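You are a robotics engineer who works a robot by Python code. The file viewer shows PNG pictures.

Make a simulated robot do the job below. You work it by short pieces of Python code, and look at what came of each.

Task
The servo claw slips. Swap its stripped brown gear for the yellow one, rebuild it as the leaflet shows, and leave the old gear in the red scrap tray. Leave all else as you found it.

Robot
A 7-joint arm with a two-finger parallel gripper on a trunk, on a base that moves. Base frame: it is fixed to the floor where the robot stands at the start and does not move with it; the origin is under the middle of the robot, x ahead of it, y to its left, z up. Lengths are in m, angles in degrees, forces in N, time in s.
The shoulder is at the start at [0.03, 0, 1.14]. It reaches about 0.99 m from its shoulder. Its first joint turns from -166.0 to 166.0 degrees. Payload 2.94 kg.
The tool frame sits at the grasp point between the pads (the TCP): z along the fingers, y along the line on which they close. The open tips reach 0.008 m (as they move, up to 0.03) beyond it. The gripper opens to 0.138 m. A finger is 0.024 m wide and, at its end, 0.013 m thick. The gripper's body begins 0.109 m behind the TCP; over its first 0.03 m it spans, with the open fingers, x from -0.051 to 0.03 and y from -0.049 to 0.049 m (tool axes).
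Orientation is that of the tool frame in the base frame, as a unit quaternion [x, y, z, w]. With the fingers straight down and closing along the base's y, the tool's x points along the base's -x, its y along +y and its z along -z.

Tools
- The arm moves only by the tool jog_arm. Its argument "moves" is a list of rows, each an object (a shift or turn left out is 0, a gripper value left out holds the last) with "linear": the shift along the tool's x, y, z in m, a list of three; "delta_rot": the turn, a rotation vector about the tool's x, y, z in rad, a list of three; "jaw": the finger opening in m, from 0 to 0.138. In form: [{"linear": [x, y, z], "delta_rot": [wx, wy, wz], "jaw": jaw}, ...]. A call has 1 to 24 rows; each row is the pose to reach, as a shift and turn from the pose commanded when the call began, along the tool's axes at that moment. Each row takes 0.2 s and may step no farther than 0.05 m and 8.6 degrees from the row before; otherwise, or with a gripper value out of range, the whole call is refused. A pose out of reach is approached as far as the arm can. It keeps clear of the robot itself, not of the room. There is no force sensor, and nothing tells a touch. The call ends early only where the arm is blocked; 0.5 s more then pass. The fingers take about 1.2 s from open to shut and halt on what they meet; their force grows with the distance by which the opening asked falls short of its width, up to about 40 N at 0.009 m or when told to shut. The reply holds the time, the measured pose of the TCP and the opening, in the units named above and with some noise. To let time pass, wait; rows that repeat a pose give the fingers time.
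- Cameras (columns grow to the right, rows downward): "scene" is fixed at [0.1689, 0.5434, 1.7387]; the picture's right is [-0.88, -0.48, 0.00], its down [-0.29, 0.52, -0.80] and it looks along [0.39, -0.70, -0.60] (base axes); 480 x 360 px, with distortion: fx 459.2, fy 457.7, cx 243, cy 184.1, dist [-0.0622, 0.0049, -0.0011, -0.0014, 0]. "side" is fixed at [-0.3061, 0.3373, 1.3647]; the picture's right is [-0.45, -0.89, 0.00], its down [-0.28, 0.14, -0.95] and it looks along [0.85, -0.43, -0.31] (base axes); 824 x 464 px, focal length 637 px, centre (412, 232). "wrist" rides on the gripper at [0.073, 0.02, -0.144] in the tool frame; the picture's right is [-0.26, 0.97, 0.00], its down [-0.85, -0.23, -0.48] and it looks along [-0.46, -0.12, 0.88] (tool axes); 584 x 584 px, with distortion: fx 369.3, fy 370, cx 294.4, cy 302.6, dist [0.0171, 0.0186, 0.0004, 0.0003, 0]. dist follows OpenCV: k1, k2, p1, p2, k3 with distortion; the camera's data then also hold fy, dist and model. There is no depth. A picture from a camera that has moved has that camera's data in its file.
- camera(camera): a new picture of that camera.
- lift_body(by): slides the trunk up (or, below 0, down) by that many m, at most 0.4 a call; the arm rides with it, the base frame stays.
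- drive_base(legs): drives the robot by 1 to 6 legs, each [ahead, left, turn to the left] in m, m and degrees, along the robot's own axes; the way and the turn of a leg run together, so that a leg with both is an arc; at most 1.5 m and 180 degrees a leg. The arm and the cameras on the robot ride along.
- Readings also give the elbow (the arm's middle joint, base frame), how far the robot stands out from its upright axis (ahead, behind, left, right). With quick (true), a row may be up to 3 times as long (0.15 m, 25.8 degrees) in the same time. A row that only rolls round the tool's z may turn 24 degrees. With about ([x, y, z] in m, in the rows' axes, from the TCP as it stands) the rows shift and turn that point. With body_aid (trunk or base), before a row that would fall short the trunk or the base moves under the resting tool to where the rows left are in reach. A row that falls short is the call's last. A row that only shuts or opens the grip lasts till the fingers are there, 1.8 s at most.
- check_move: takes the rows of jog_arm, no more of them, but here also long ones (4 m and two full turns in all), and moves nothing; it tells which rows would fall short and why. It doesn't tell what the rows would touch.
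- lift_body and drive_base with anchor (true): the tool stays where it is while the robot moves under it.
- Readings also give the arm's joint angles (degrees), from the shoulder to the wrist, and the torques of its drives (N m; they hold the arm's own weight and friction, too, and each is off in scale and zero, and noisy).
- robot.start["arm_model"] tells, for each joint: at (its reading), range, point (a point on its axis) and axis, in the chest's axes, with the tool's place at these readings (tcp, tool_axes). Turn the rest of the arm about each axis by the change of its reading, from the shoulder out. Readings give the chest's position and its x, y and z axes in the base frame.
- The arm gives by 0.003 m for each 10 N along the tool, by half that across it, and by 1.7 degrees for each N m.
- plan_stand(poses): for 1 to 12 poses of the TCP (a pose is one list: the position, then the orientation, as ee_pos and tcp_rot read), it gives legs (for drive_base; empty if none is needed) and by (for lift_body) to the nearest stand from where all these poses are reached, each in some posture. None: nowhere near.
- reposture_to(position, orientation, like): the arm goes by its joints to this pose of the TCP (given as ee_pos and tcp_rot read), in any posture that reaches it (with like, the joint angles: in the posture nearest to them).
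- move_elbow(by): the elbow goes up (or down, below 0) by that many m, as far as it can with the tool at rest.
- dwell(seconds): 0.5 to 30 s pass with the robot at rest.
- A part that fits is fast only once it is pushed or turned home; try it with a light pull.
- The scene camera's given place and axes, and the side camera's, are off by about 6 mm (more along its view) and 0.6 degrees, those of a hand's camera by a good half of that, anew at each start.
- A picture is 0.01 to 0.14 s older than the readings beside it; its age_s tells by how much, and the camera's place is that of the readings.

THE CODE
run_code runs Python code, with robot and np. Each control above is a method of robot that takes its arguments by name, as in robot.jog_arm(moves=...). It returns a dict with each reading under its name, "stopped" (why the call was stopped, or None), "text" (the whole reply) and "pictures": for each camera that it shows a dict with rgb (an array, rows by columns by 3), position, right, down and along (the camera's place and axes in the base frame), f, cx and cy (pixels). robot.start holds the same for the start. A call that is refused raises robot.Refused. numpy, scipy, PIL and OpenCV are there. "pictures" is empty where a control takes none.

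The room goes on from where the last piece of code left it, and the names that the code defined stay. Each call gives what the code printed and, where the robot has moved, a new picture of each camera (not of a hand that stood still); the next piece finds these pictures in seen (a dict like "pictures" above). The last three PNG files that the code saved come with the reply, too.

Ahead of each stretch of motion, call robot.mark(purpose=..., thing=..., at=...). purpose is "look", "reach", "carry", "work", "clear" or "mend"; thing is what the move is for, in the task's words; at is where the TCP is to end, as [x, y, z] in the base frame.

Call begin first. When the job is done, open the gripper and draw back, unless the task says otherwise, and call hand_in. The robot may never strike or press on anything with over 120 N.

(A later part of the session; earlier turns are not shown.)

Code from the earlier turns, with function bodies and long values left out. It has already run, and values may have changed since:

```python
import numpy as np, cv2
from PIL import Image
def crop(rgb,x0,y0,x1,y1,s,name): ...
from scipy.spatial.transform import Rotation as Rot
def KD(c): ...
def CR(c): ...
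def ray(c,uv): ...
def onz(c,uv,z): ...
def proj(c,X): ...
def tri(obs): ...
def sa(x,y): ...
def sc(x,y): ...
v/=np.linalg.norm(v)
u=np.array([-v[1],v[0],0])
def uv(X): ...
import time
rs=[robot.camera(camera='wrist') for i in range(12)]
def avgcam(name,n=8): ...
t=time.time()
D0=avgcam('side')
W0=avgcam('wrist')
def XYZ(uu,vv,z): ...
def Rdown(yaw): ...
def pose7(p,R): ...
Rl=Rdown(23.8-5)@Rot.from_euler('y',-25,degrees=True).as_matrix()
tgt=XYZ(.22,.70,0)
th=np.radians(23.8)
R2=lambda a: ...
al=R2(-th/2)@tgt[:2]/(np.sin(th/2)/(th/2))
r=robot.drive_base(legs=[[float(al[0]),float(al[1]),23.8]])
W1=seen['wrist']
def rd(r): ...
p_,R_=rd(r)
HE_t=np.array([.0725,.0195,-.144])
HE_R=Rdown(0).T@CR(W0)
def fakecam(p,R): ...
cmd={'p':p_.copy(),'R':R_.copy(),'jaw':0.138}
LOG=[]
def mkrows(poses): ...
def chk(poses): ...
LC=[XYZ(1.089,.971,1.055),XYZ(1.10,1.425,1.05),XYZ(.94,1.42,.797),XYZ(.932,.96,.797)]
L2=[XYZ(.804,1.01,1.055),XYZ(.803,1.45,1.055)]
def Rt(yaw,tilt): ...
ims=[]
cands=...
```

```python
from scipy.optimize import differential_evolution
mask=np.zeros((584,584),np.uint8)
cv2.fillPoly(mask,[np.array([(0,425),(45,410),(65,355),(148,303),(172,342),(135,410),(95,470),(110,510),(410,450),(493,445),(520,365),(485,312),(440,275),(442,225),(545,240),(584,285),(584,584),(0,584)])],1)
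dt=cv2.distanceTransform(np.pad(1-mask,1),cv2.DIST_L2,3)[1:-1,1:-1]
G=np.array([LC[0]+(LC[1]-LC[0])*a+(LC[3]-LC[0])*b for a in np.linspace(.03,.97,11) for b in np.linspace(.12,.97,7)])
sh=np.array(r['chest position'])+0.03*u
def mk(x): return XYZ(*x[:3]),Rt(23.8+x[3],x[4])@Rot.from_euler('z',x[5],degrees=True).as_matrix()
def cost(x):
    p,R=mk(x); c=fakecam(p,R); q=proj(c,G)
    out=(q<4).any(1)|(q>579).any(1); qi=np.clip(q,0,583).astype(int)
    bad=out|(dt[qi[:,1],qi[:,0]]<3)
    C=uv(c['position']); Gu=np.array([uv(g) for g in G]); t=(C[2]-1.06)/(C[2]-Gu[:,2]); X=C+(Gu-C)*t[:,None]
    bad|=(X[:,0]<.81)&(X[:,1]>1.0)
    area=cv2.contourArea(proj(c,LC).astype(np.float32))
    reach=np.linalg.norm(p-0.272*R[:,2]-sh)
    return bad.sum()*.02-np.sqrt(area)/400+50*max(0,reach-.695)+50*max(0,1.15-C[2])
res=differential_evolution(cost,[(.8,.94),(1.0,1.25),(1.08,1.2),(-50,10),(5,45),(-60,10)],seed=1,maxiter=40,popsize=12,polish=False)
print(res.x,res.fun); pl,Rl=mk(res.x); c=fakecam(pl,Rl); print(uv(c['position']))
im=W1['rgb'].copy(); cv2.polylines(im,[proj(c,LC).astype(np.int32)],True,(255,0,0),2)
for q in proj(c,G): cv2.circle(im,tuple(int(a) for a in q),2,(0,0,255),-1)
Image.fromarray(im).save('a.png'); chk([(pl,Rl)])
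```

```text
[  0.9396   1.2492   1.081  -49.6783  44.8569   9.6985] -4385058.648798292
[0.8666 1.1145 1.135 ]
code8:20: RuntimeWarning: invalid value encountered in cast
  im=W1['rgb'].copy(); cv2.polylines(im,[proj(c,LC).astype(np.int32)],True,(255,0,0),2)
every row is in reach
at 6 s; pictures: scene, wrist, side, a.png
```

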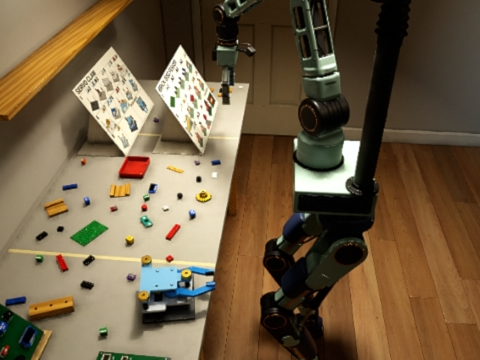

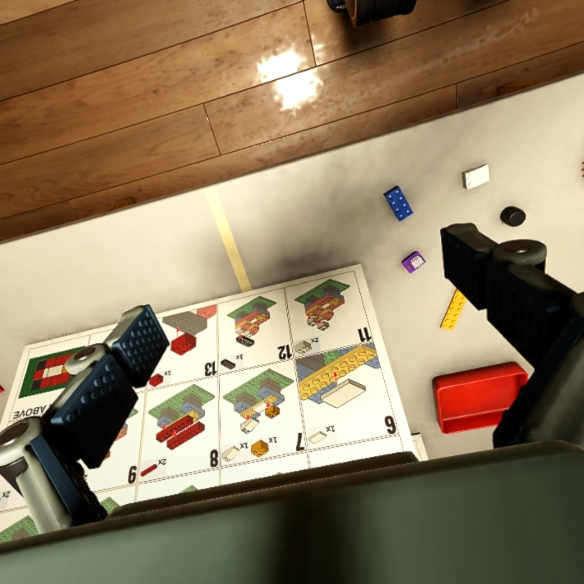

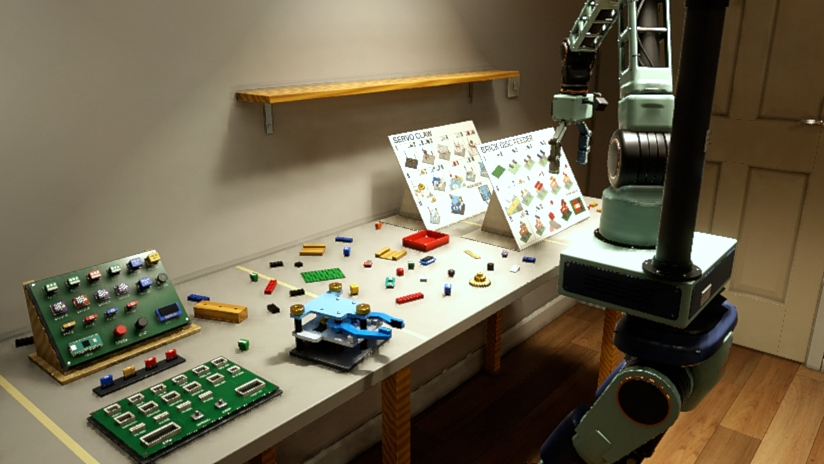

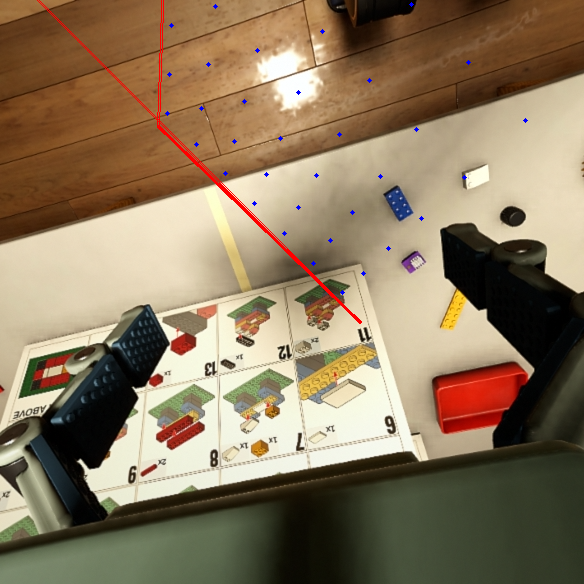

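```python
def cost(x):
    p,R=mk(x); c=fakecam(p,R); q=proj(c,G)
    out=(q<4).any(1)|(q>579).any(1); qi=np.clip(q,0,583).astype(int)
    bad=out|(dt[qi[:,1],qi[:,0]]<3)
    C=uv(c['position']); Gu=np.array([uv(g) for g in G]); t=(C[2]-1.06)/(C[2]-Gu[:,2]); X=C+(Gu-C)*t[:,None]
    bad|=(X[:,0]<.81)&(X[:,1]>1.0)
    dist=np.linalg.norm(G-c['position'],axis=1).mean()
    reach=np.linalg.norm(p-0.272*R[:,2]-sh)
    return bad.sum()*.01+dist+50*max(0,reach-.695)+50*max(0,1.15-C[2])
res=differential_evolution(cost,[(.8,.94),(1.0,1.25),(1.08,1.2),(-50,10),(5,45),(-60,30)],seed=1,maxiter=60,popsize=12,polish=False)
print(res.x,res.fun); pl,Rl=mk(res.x); c=fakecam(pl,Rl); print(uv(c['position']))
im=W1['rgb'].copy(); cv2.polylines(im,[proj(c,LC).astype(np.int32)],True,(255,0,0),2)
for q in proj(c,G): cv2.circle(im,tuple(int(a) for a in q),2,(0,0,255),-1)
Image.fromarray(im).save('a.png'); chk([(pl,Rl)])
```

```text
[  0.9339   1.101    1.0808 -29.1211  30.6129 -49.3295] 0.39332816604708587
[0.8027 1.0762 1.1731]
every row is in reach
at 6 s; pictures: scene, wrist, side, a.png
```

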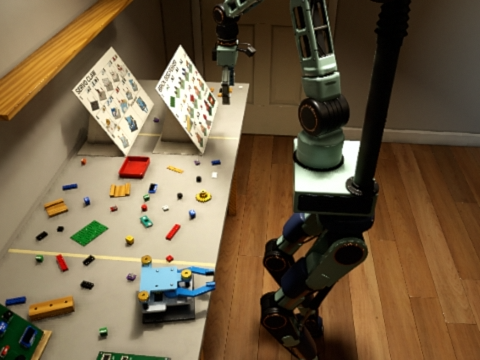

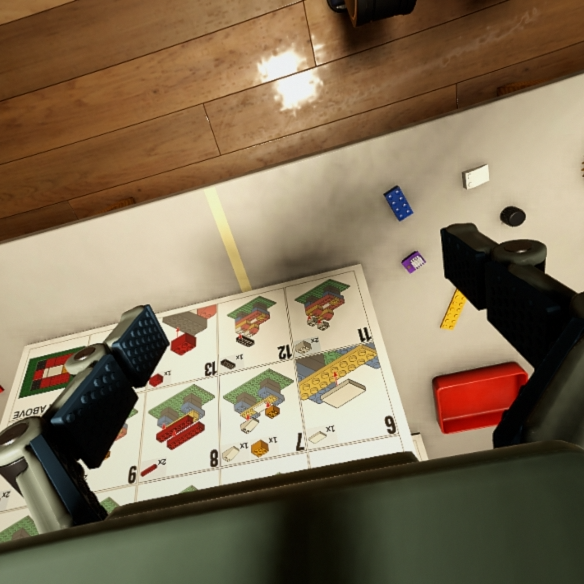

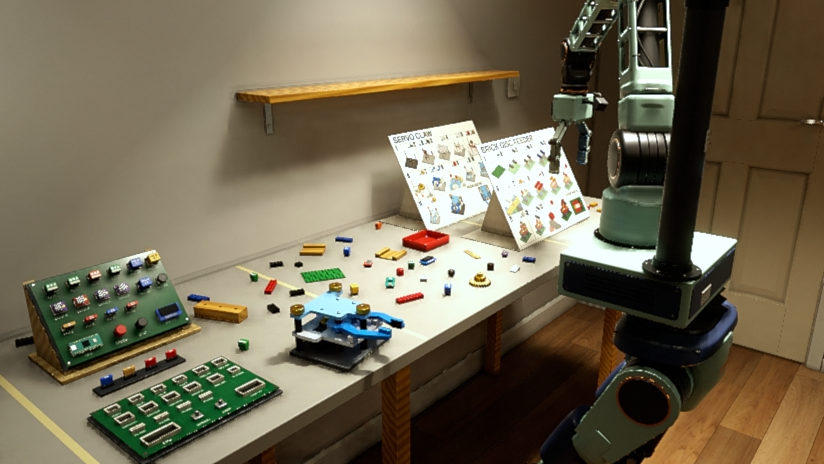

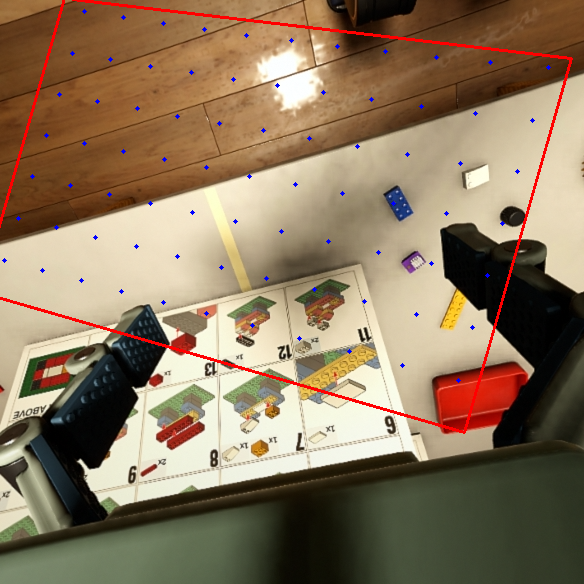

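```python
from math import comb
def bez(pts,R1=None,jaw=None,step=.04,astep=7.5,R0=None,rspan=(0,1),ease=True,nmin=1):
    """poses along a Bezier through control points pts (first = start)"""
    pts=np.array(pts,float); R0=cmd['R'] if R0 is None else R0; R1=R0 if R1 is None else R1
    n=len(pts)-1; ts=np.linspace(0,1,400)
    B=sum(comb(n,i)*((1-ts)**(n-i)*ts**i)[:,None]*pts[i] for i in range(n+1))
    s=np.r_[0,np.cumsum(np.linalg.norm(np.diff(B,axis=0),axis=1))]; L=s[-1]
    rv=Rot.from_matrix(R0.T@R1).as_rotvec(); A=np.degrees(np.linalg.norm(rv))
    for N in range(nmin,200):
        f=np.arange(0,N+1)/N
        if ease and N>2: f=.65*f+.35*(3*f**2-2*f**3)
        g=np.clip((f-rspan[0])/(rspan[1]-rspan[0]),0,1)
        if np.diff(f).max()*L<=step and np.diff(g).max()*A<=astep: break
    out=[]
    for fi,gi in zip(f[1:],g[1:]):
        p=np.array([np.interp(fi*L,s,B[:,k]) for k in range(3)]) if L>1e-9 else pts[-1]
        out.append((p,R0@Rot.from_rotvec(rv*gi).as_matrix(),jaw))
    return out
last={}
def run(poses,verbose=True,**kw):
    global last
    nch=int(np.ceil(len(poses)/24)); sz=int(np.ceil(len(poses)/nch))
    for i in range(0,len(poses),sz):
        ch=poses[i:i+sz]
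        r=robot.jog_arm(moves=mkrows(ch),**kw); last=r
        cmd['p'],cmd['R']=np.array(ch[-1][0],float),ch[-1][1].copy()
        for c_ in ch:
            if c_[2] is not None: cmd['jaw']=c_[2]
        p,R=rd(r)
        LOG.append(dict(cp=cmd['p'].copy(),cR=cmd['R'].copy(),p=p,R=R,r={k:v_ for k,v_ in r.items() if k!='pictures'},cam={k:v_ for k,v_ in r['pictures'].get('wrist',{}).items() if k!='rgb'}))
        if verbose or r['stopped']:
            print('t',r['time_s'],'p',p,'err mm',np.round((p-cmd['p'])*1000,1),'rot err',np.round(Rot.from_matrix(R@cmd['R'].T).as_rotvec(degrees=True),2),'w',r['width'],'\n   q',r['joint angles'],'tq',r['joint torques'],'stopped',r['stopped'])
        if r['stopped']:
            print(r['text']); raise RuntimeError('stopped')
    return r
GP=np.array([(x,y,z) for x in(-.012,.012) for y in(-.095,.095) for z in(.01,-.05)]+[(.11,.04,-.14),(.11,0,-.14),(.06,.02,-.12),(-.05,.05,-.11),(-.05,-.05,-.11)])
pl2=pl+np.array([0,0,.005])
path=bez([cmd['p'],XYZ(.60,1.04,1.19),XYZ(.86,1.08,1.19),pl2],Rl)
for p,R,j in path:
    X=np.array([uv(p+R@g) for g in GP]); print(np.round(uv(p),3),round(np.hypot(X[:,0]-.803,X[:,2]-1.055).min(),3),round(X[:,0].max(),3))
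print(robot.check_move(moves=mkrows(path))['text'])
robot.mark(purpose='look',thing='leaflet',at=[float(a) for a in pl2])
r=run(path); print(r['text']); print(r['pictures'].keys())
```

```text
[0.549 1.031 1.057] 0.236 0.597
[0.565 1.033 1.081] 0.224 0.611
[0.587 1.037 1.103] 0.203 0.631
[0.616 1.042 1.123] 0.181 0.657
[0.649 1.047 1.139] 0.158 0.687
[0.685 1.053 1.151] 0.137 0.72
[0.724 1.06  1.157] 0.111 0.755
[0.762 1.067 1.159] 0.087 0.792
[0.8   1.073 1.155] 0.07 0.832
[0.836 1.08  1.148] 0.054 0.87
[0.868 1.086 1.136] 0.054 0.904
[0.896 1.092 1.121] 0.068 0.933
[0.918 1.097 1.104] 0.081 0.956
[0.934 1.101 1.086] 0.081 0.973
every row is in reach
t 9.4 p [ 1.2995 -0.6274  1.087 ] err mm [0.3 2.3 1.2] rot err [ 0.06 -0.03 -0.06] w 0.1379 
   q [33.5, 53.7, 11.0, 43.1, -10.6, 53.2, -46.0] tq [2.26, -23.54, 1.99, -6.62, -0.04, -0.7, 0.25] stopped None
time_s: 9.4
ee_pos: [1.2995, -0.6274, 1.087]
tcp_rot: [-0.361, 0.895, -0.121, 0.235]
width: 0.1379
joint angles: [33.5, 53.7, 11.0, 43.1, -10.6, 53.2, -46.0]
joint torques: [2.26, -23.54, 1.99, -6.62, -0.04, -0.7, 0.25]
elbow: [0.8088, -0.5913, 1.3255]
joints allow a turn about the tool's z of: [230.0, -140.0]
trunk travel left (down, up): [-0.361, 0.093]
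robot x, y, heading: [0.4774, -0.5569, 23.4]
stands out: [0.762, 0.283, 0.283, 0.47]
chest position: [0.4781, -0.5555, 1.1411]
chest axes: [[0.9182, 0.3962, 0.0], [-0.3962, 0.9182, 0.0], [0.0, 0.0, 1.0]]
dict_keys([])
at 9 s; pictures: scene, wrist, side
```

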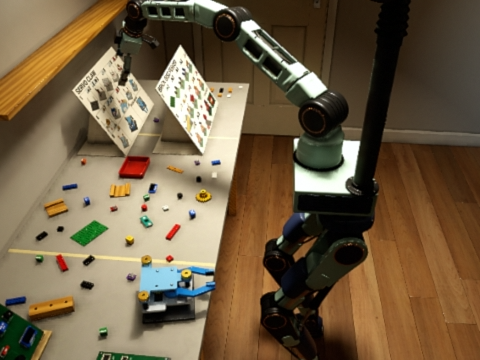

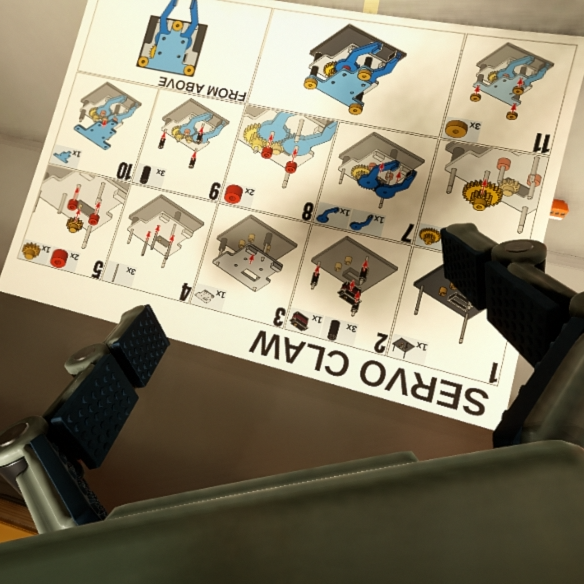

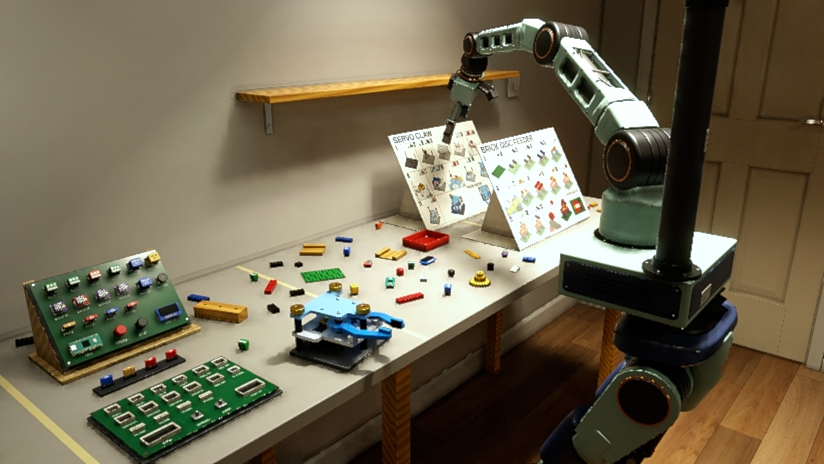

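```python
WL=avgcam('wrist',16)
print({k:v_ for k,v_ in WL.items() if k!='rgb'})
p_,R_=rd(r); print(R_.T@(WL['position']-p_))
# grid corners: panel1 TL, panel5 TR, panel 10 BR, panel 6 BL
src=np.float32([(499,384),(14,267),(76,71),(551,153)])
dst=np.float32([(0,0),(2500,0),(2500,1000),(0,1000)])+np.float32([30,30])
H=cv2.getPerspectiveTransform(src,dst)
big=cv2.warpPerspective(WL['rgb'],H,(2560,1600),flags=cv2.INTER_LANCZOS4)
Image.fromarray(big[:1060,:1560]).save('a.png');Image.fromarray(big[:1060,1000:]).save('b.png');Image.fromarray(big[1000:,:]).resize((1920,450)).save('c.png')
```

```text
{'position': array([ 1.1699, -0.6582,  1.1801]), 'right': array([-0.4034,  0.8694, -0.2854]), 'down': array([0.4275, 0.4548, 0.7812]), 'along': array([ 0.8091,  0.1931, -0.5551]), 'f': 369.3, 'cx': 294.4, 'cy': 302.6, 'fy': 370.0, 'dist': array([0.0171, 0.0186, 0.0004, 0.0003, 0.    ]), 'model': 'radial', 'age_s': 0.091}
[ 0.0722  0.0185 -0.1444]
at 9 s; pictures: a.png, b.png, c.png
```

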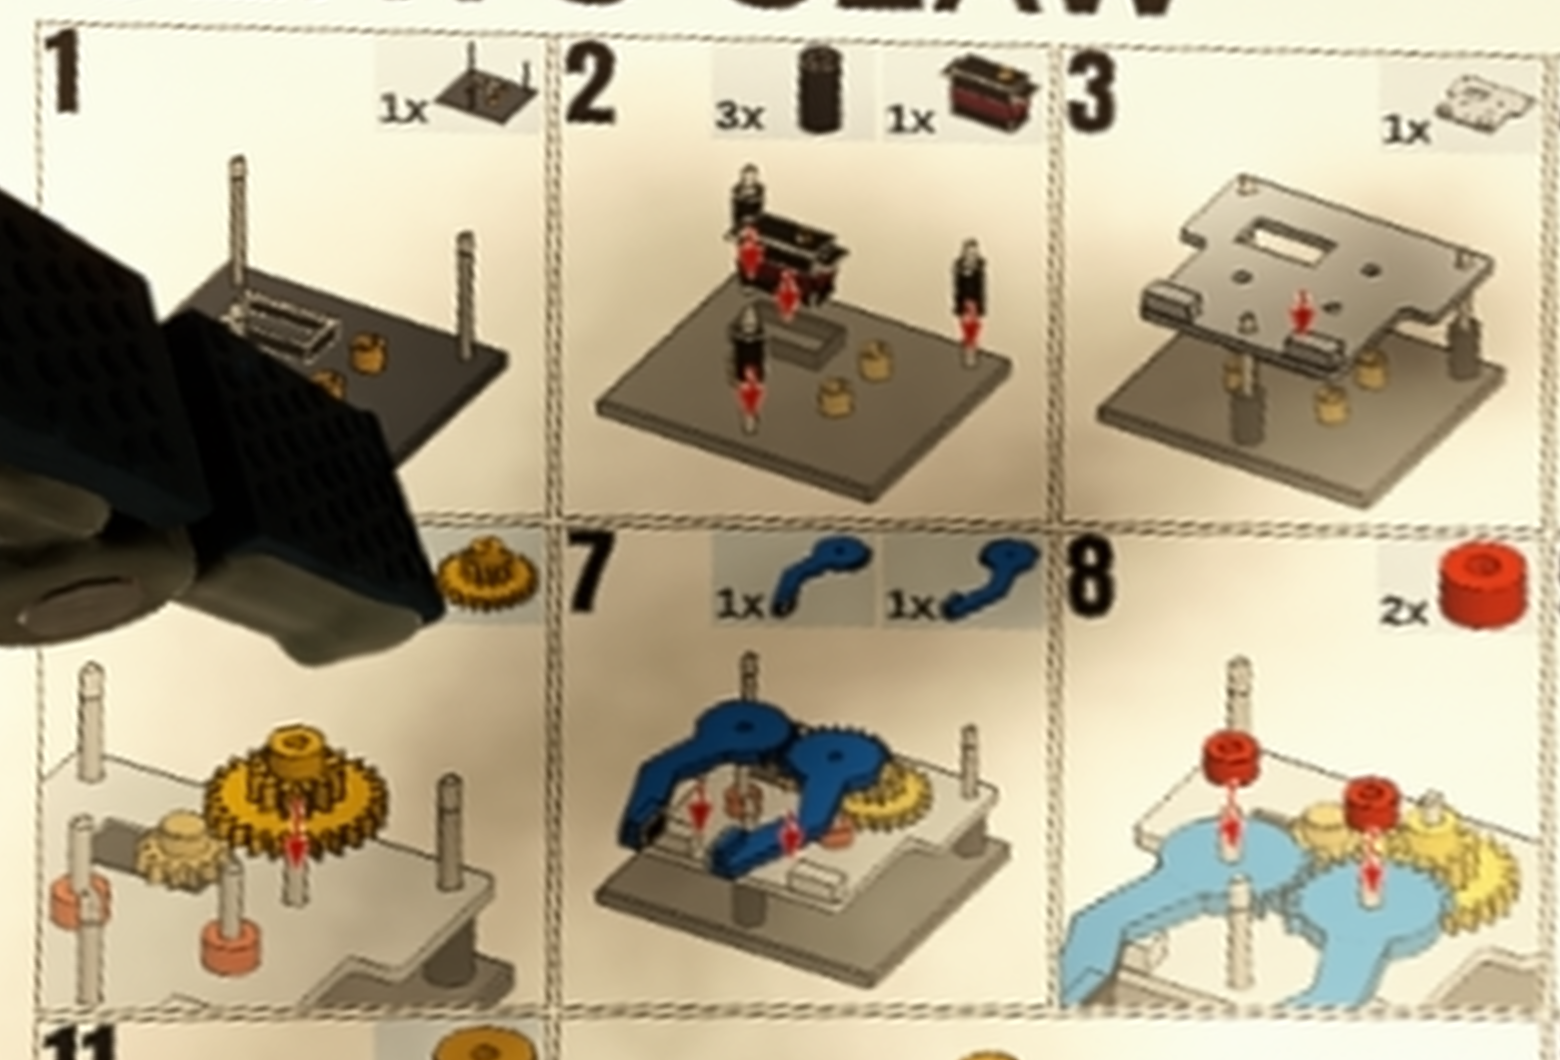

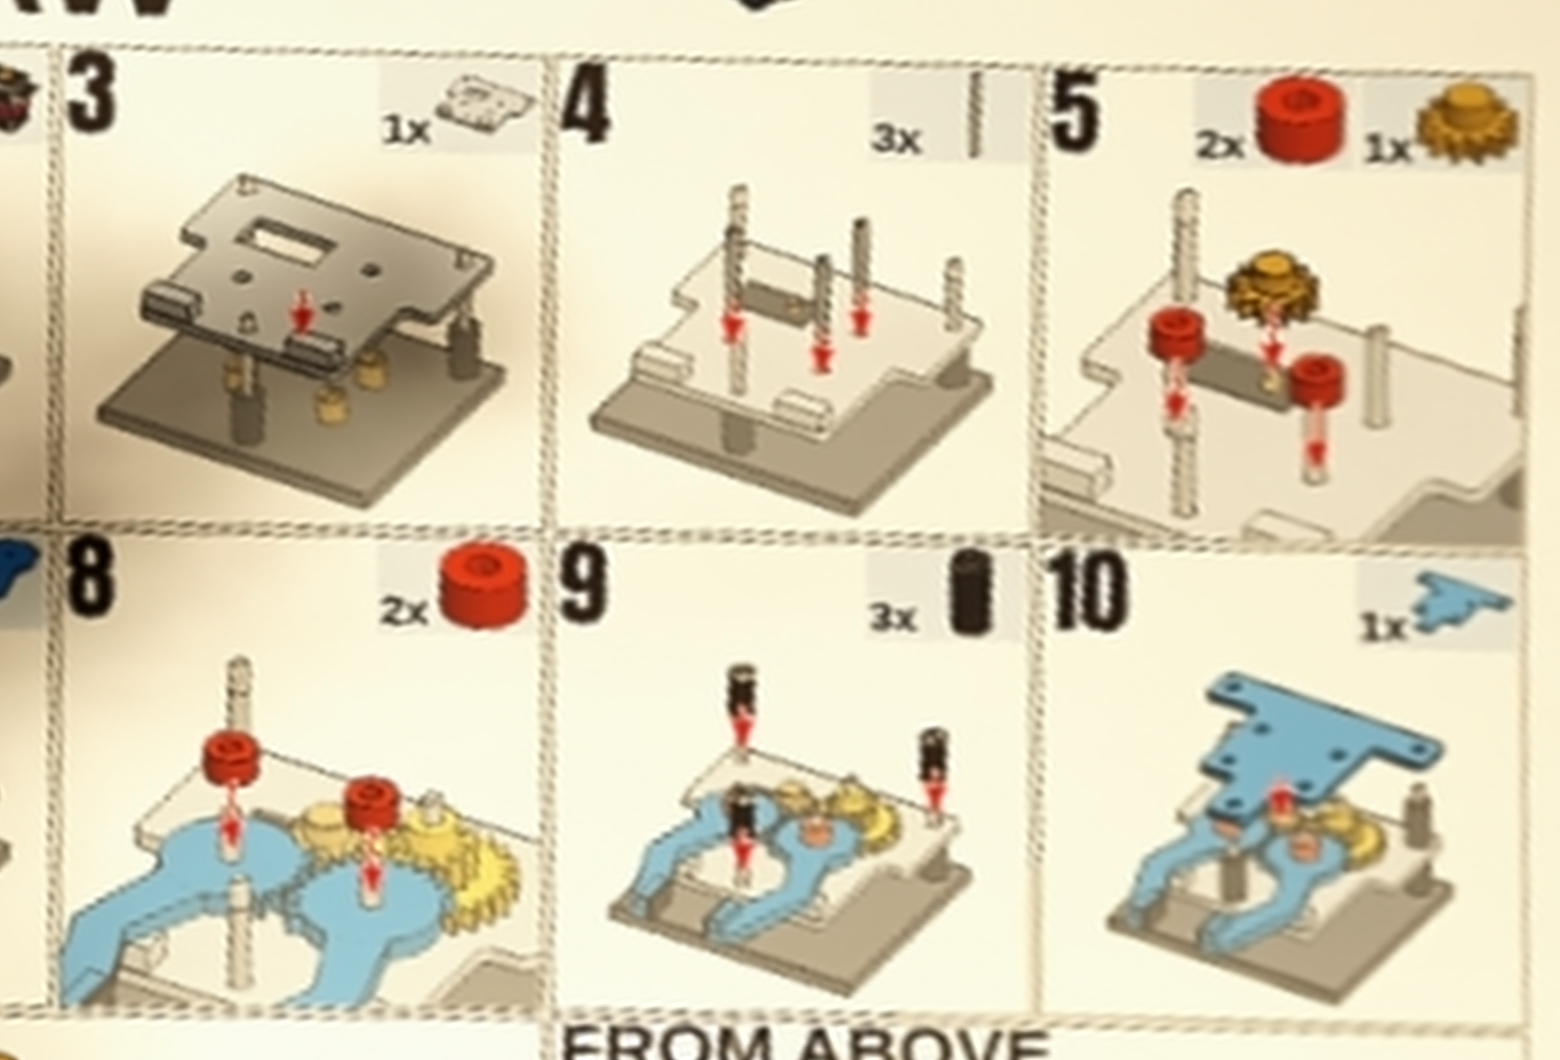

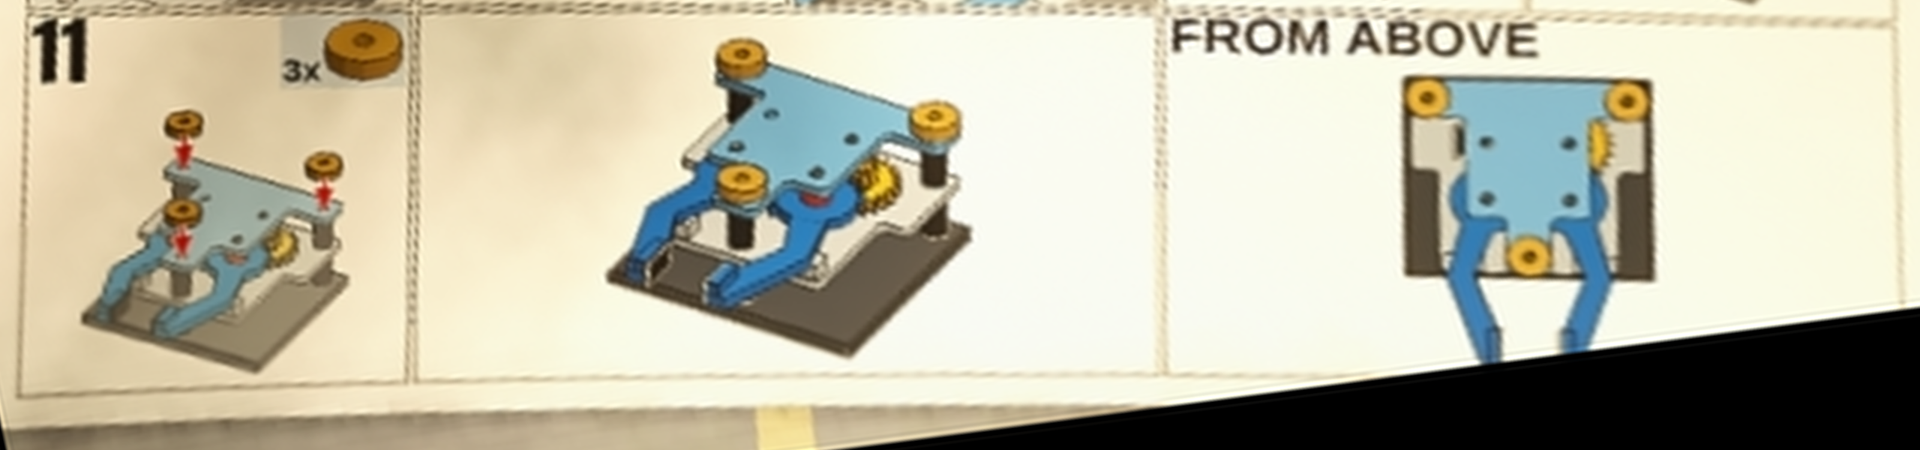

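```python
cmd['p']=cmd['p']+np.array([0.0002,0.0015,0.0007])
V={}
def snap(name,n=8):
    c=avgcam('wrist',n); c['cp']=cmd['p'].copy(); c['cR']=cmd['R'].copy(); c['p'],c['R']=rd(last); c['w']=last['width']; c['q']=last['joint angles']; c['log']=len(LOG)-1
    V[name]=c; print(name,'HE',c['R'].T@(c['position']-c['p']),'vs cmd',c['cR'].T@(c['position']-c['cp'])); return c
p1=XYZ(.68,.68,.95)
path=bez([cmd['p'],XYZ(.93,.90,1.13),XYZ(.78,.78,1.02),p1],Rdown(35))
for p,R,j in path:
    X=np.array([uv(p+R@g) for g in GP]); print(np.round(uv(p),3),round(np.sqrt((X[:,0]-.803)**2+(X[:,2]-1.055)**2+np.clip(1.01-X[:,1],0,9)**2).min(),3),round(X[:,0].max(),3))
print(robot.check_move(moves=mkrows(path))['text'])
robot.mark(purpose='reach',thing='brass nuts of the servo claw',at=[0.72,-0.02,0.99])
r=run(path); c=snap('gear1')
crop(c['rgb'],0,0,584,480,2.5,'a.png')
```

```text
[0.933 1.076 1.091] 0.089 0.972
[0.93  1.049 1.095] 0.102 0.969
[0.924 1.019 1.096] 0.115 0.963
[0.915 0.986 1.096] 0.132 0.954
[0.902 0.953 1.092] 0.127 0.941
[0.886 0.92  1.085] 0.107 0.924
[0.867 0.887 1.075] 0.089 0.905
[0.846 0.857 1.063] 0.083 0.883
[0.824 0.828 1.049] 0.093 0.862
[0.8   0.801 1.033] 0.116 0.843
[0.777 0.776 1.018] 0.144 0.823
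[0.754 0.753 1.002] 0.171 0.803
[0.733 0.732 0.987] 0.196 0.785
[0.713 0.712 0.973] 0.219 0.767
[0.695 0.695 0.961] 0.242 0.752
[0.68 0.68 0.95] 0.262 0.739
every row is in reach
t 13.0 p [ 0.8934 -0.3481  0.9517] err mm [-3.4 -0.9  1.7] rot err [-0.22 -0.07  0.28] w 0.1379 
   q [7.0, 23.7, 12.5, 114.2, -7.8, 42.9, -1.7] tq [1.79, -14.22, 1.69, -3.93, 0.07, 0.37, 0.22] stopped None
gear1 HE [ 0.0705  0.0195 -0.1436] vs cmd [ 0.0737  0.021  -0.1453]
at 13 s; pictures: scene, wrist, side, a.png
```

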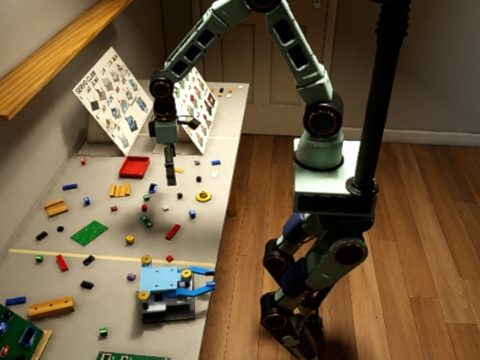

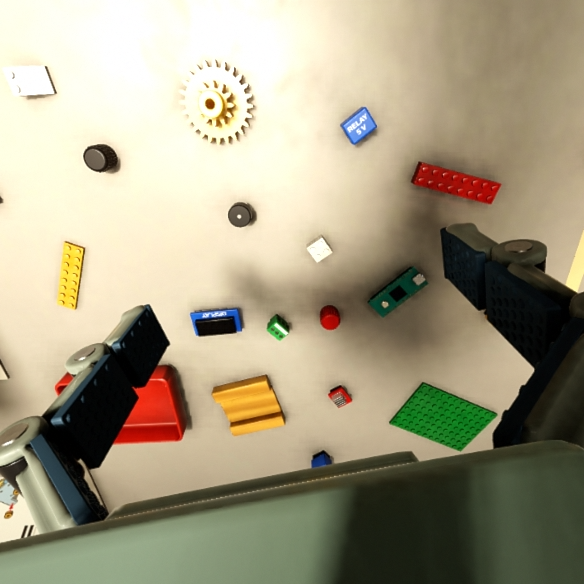

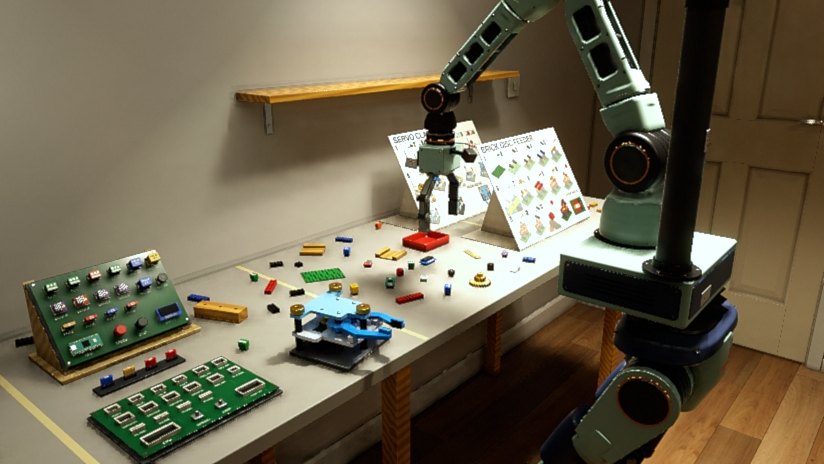

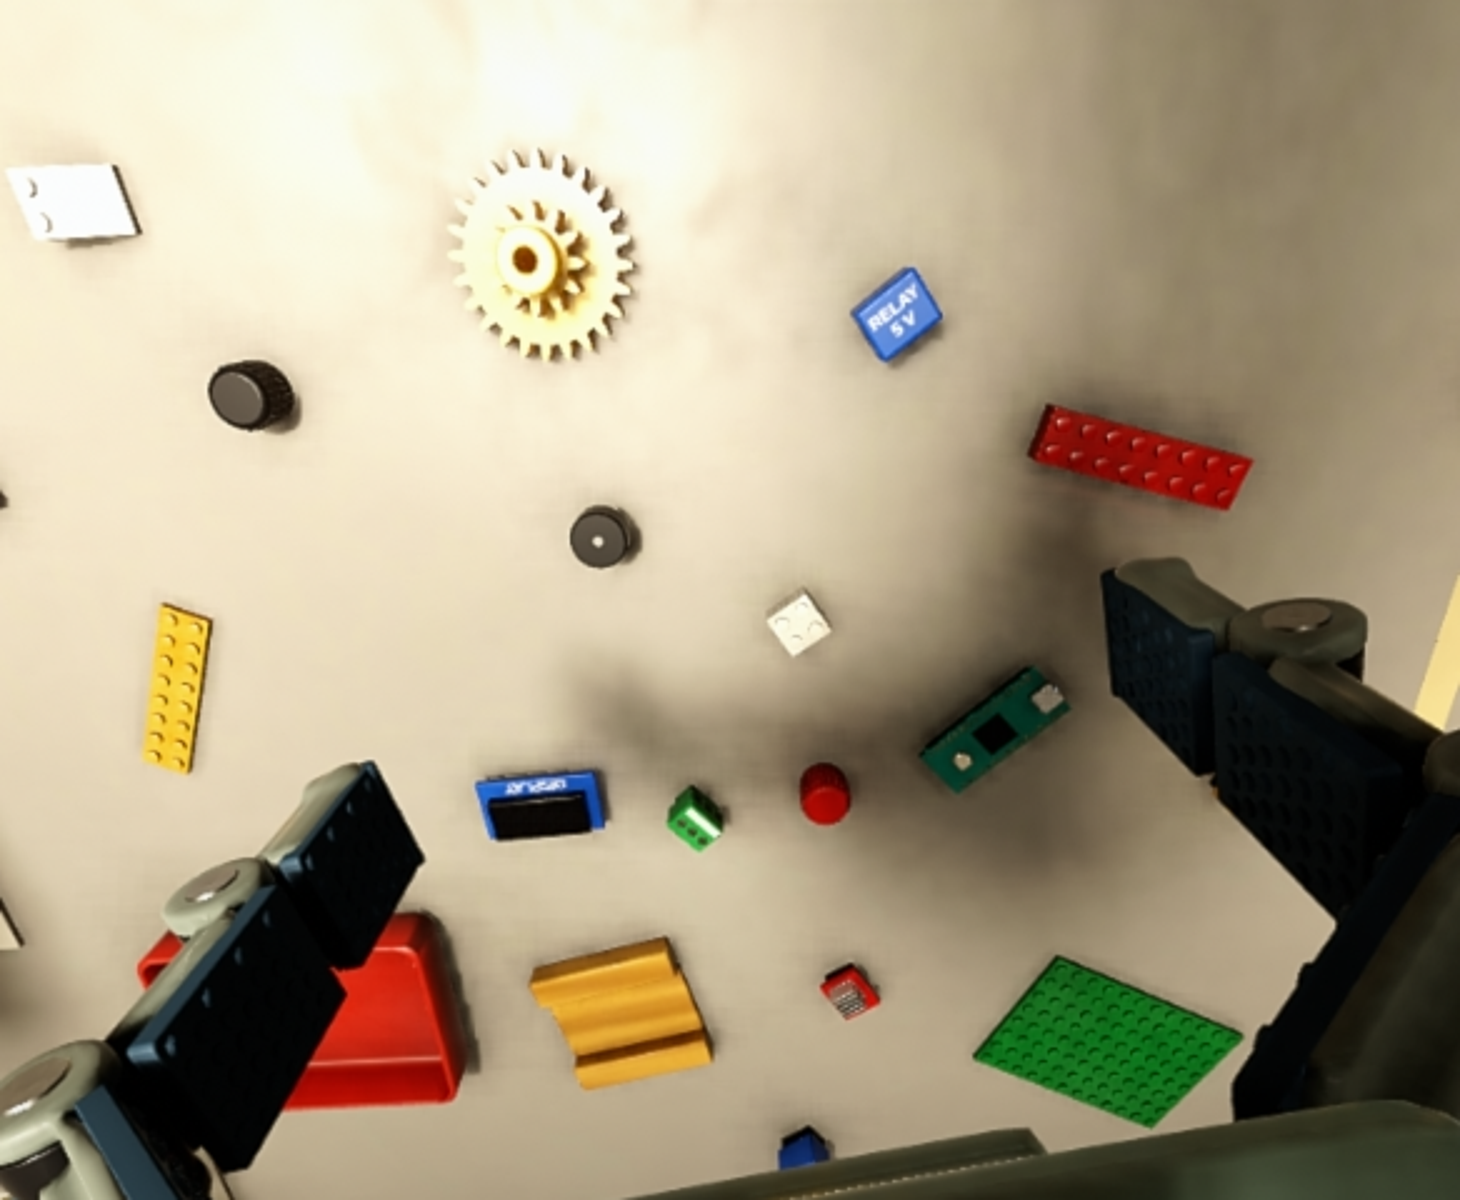

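```python
p2=np.array([0.745,-0.025,0.965])
path=bez([cmd['p'],(cmd['p']+p2)/2+np.array([0,0,.02]),p2],Rdown(35))
robot.mark(purpose='reach',thing='brass nuts of the servo claw',at=[float(a) for a in p2])
r=run(path); c=snap('claw1')
crop(c['rgb'],100,0,500,400,3.5,'a.png')
```

```text
t 15.6 p [ 0.7436 -0.0265  0.9655] err mm [-1.4 -1.5  0.5] rot err [-0.14  0.07  0.17] w 0.1379 
   q [-30.9, 40.7, 16.7, 82.7, -12.7, 58.6, 38.5] tq [1.73, -19.69, 3.08, -4.71, 0.06, 0.23, 0.16] stopped None
claw1 HE [ 0.0719  0.0186 -0.143 ] vs cmd [ 0.0736  0.0182 -0.1437]
at 16 s; pictures: scene, wrist, side, a.png
```

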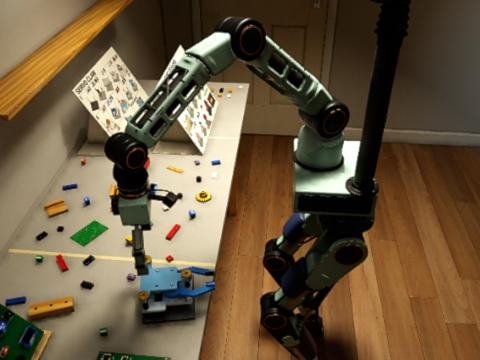

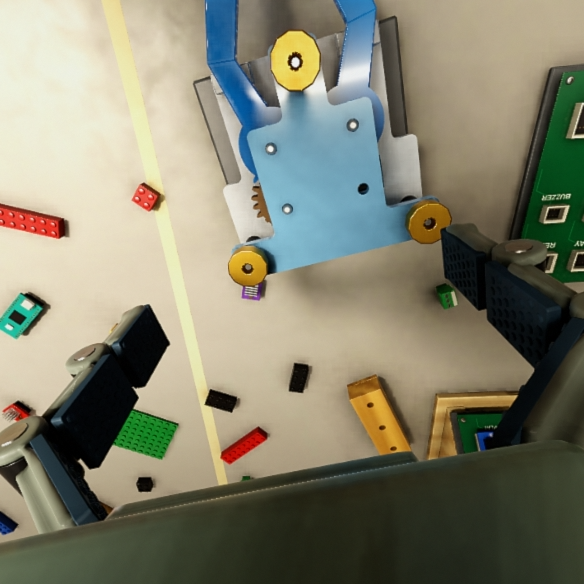

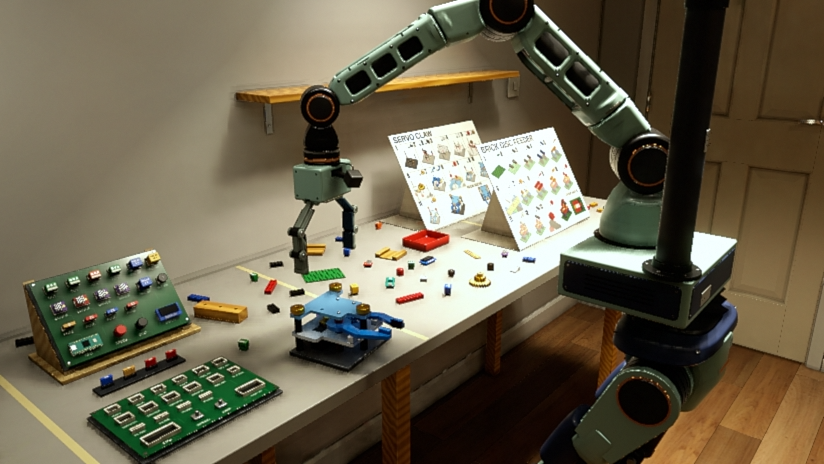

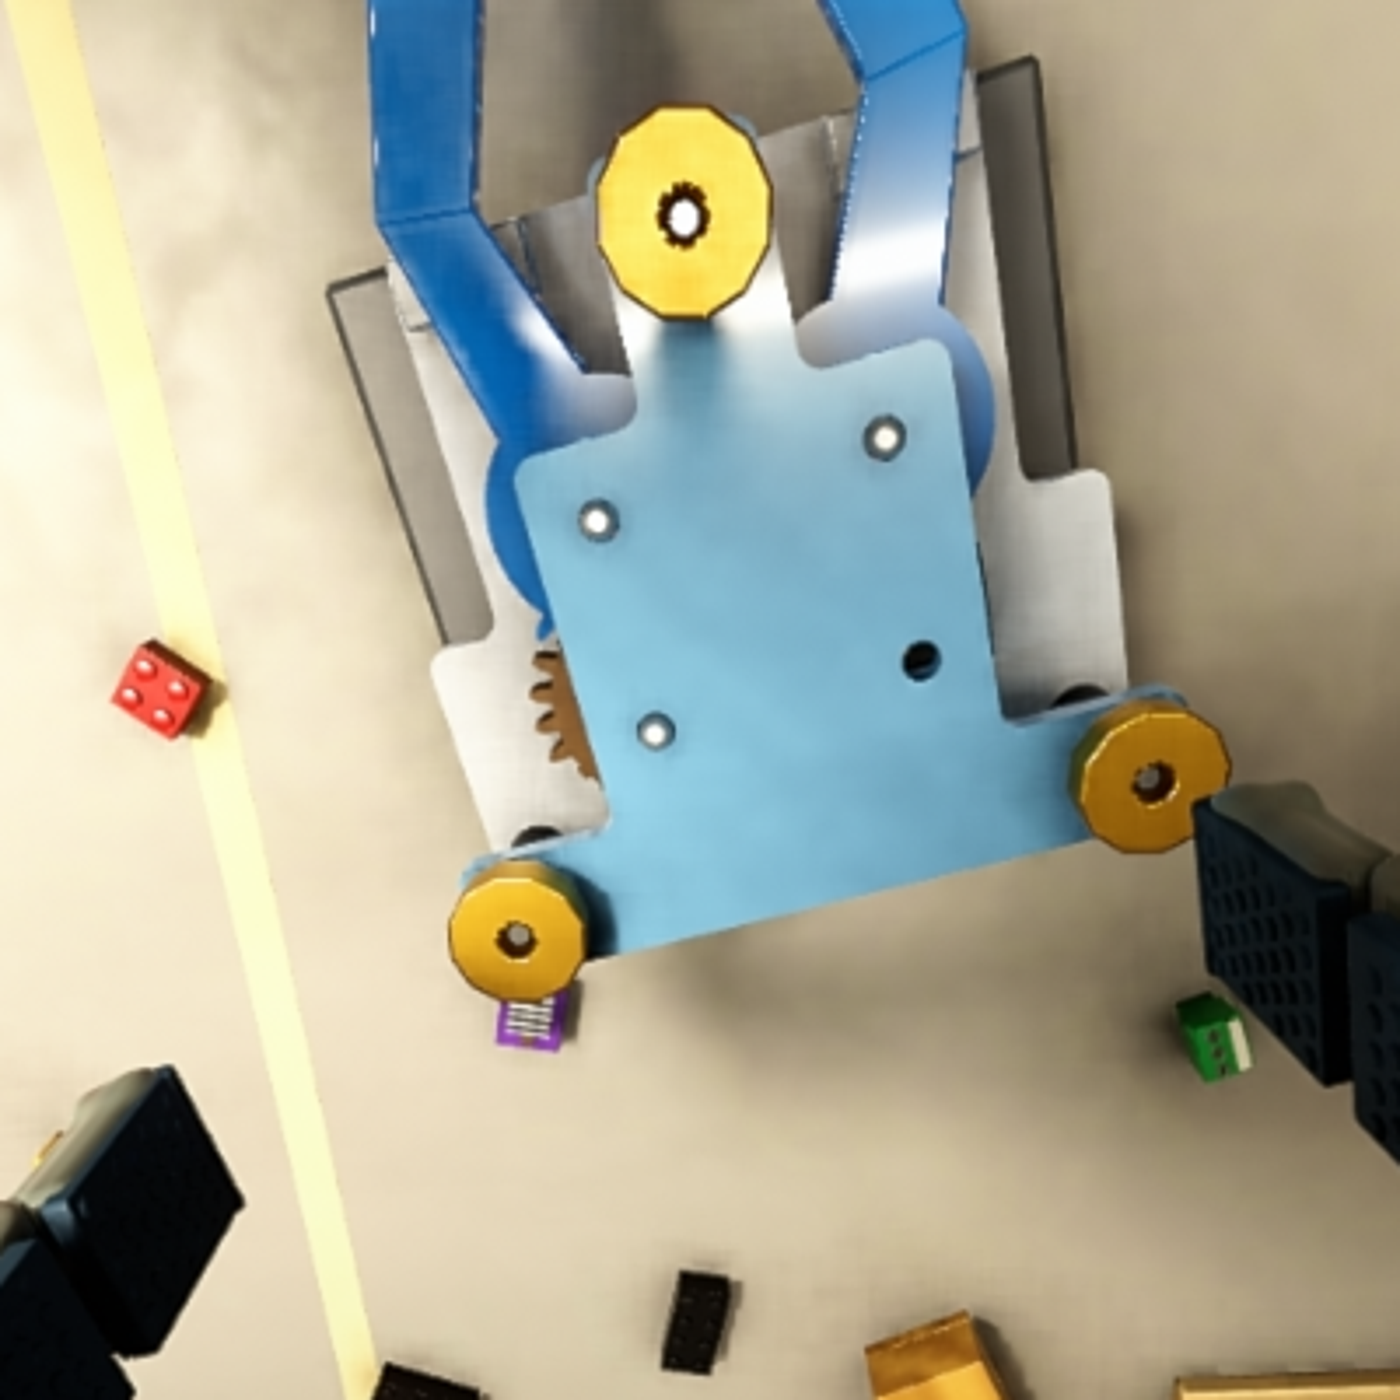

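```python
def a35(x,y): return (100+x/3.5-.5,y/3.5-.5)
for n,q in [('N',(684,213)),('FR',(517,939)),('FL',(1154,782))]:
    print(n,onz(c,a35(*q),.889))
nFR=onz(c,a35(517,939),.889)
robot.mark(purpose='reach',thing='rear right brass nut',at=[float(nFR[0]),float(nFR[1]),0.912])
r=run(bez([cmd['p'],[0.768,-0.043,0.955]],Rdown(-25),jaw=0.085,nmin=4)); c=snap('claw2')
r=run(bez([cmd['p'],[nFR[0]+.0014,nFR[1]+.0015,0.938]],Rdown(-85),jaw=0.045,nmin=4)); c=snap('claw3')
crop(V['claw2']['rgb'],0,0,584,480,2.5,'a.png');crop(V['claw3']['rgb'],0,0,584,480,2.5,'b.png')
```

```text
N [ 0.6579 -0.0582  0.889 ]
FR [ 0.7727 -0.0491  0.889 ]
FL [0.707 0.046 0.889]
t 18.0 p [ 0.7668 -0.0446  0.954 ] err mm [-1.2 -1.6 -1. ] rot err [-0.34  0.07 -0.07] w 0.0844 
   q [-37.4, 39.7, 2.2, 84.4, -1.7, 56.2, 88.6] tq [1.09, -18.84, 1.04, -4.96, -0.09, 0.32, 0.16] stopped None
claw2 HE [ 0.0712  0.0184 -0.1446] vs cmd [ 0.0718  0.0174 -0.1434]
t 20.3 p [ 0.7736 -0.0505  0.9372] err mm [-0.5 -2.9 -0.8] rot err [-0.17  0.15  0.27] w 0.0444 
   q [-46.1, 41.3, -11.9, 85.7, 9.7, 54.2, 139.5] tq [1.21, -18.85, -0.16, -5.23, -0.08, 0.17, 0.2] stopped None
claw3 HE [ 0.0731  0.0197 -0.1447] vs cmd [ 0.0707  0.0191 -0.1436]
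at 20 s; pictures: scene, wrist, side, a.png, b.png
```

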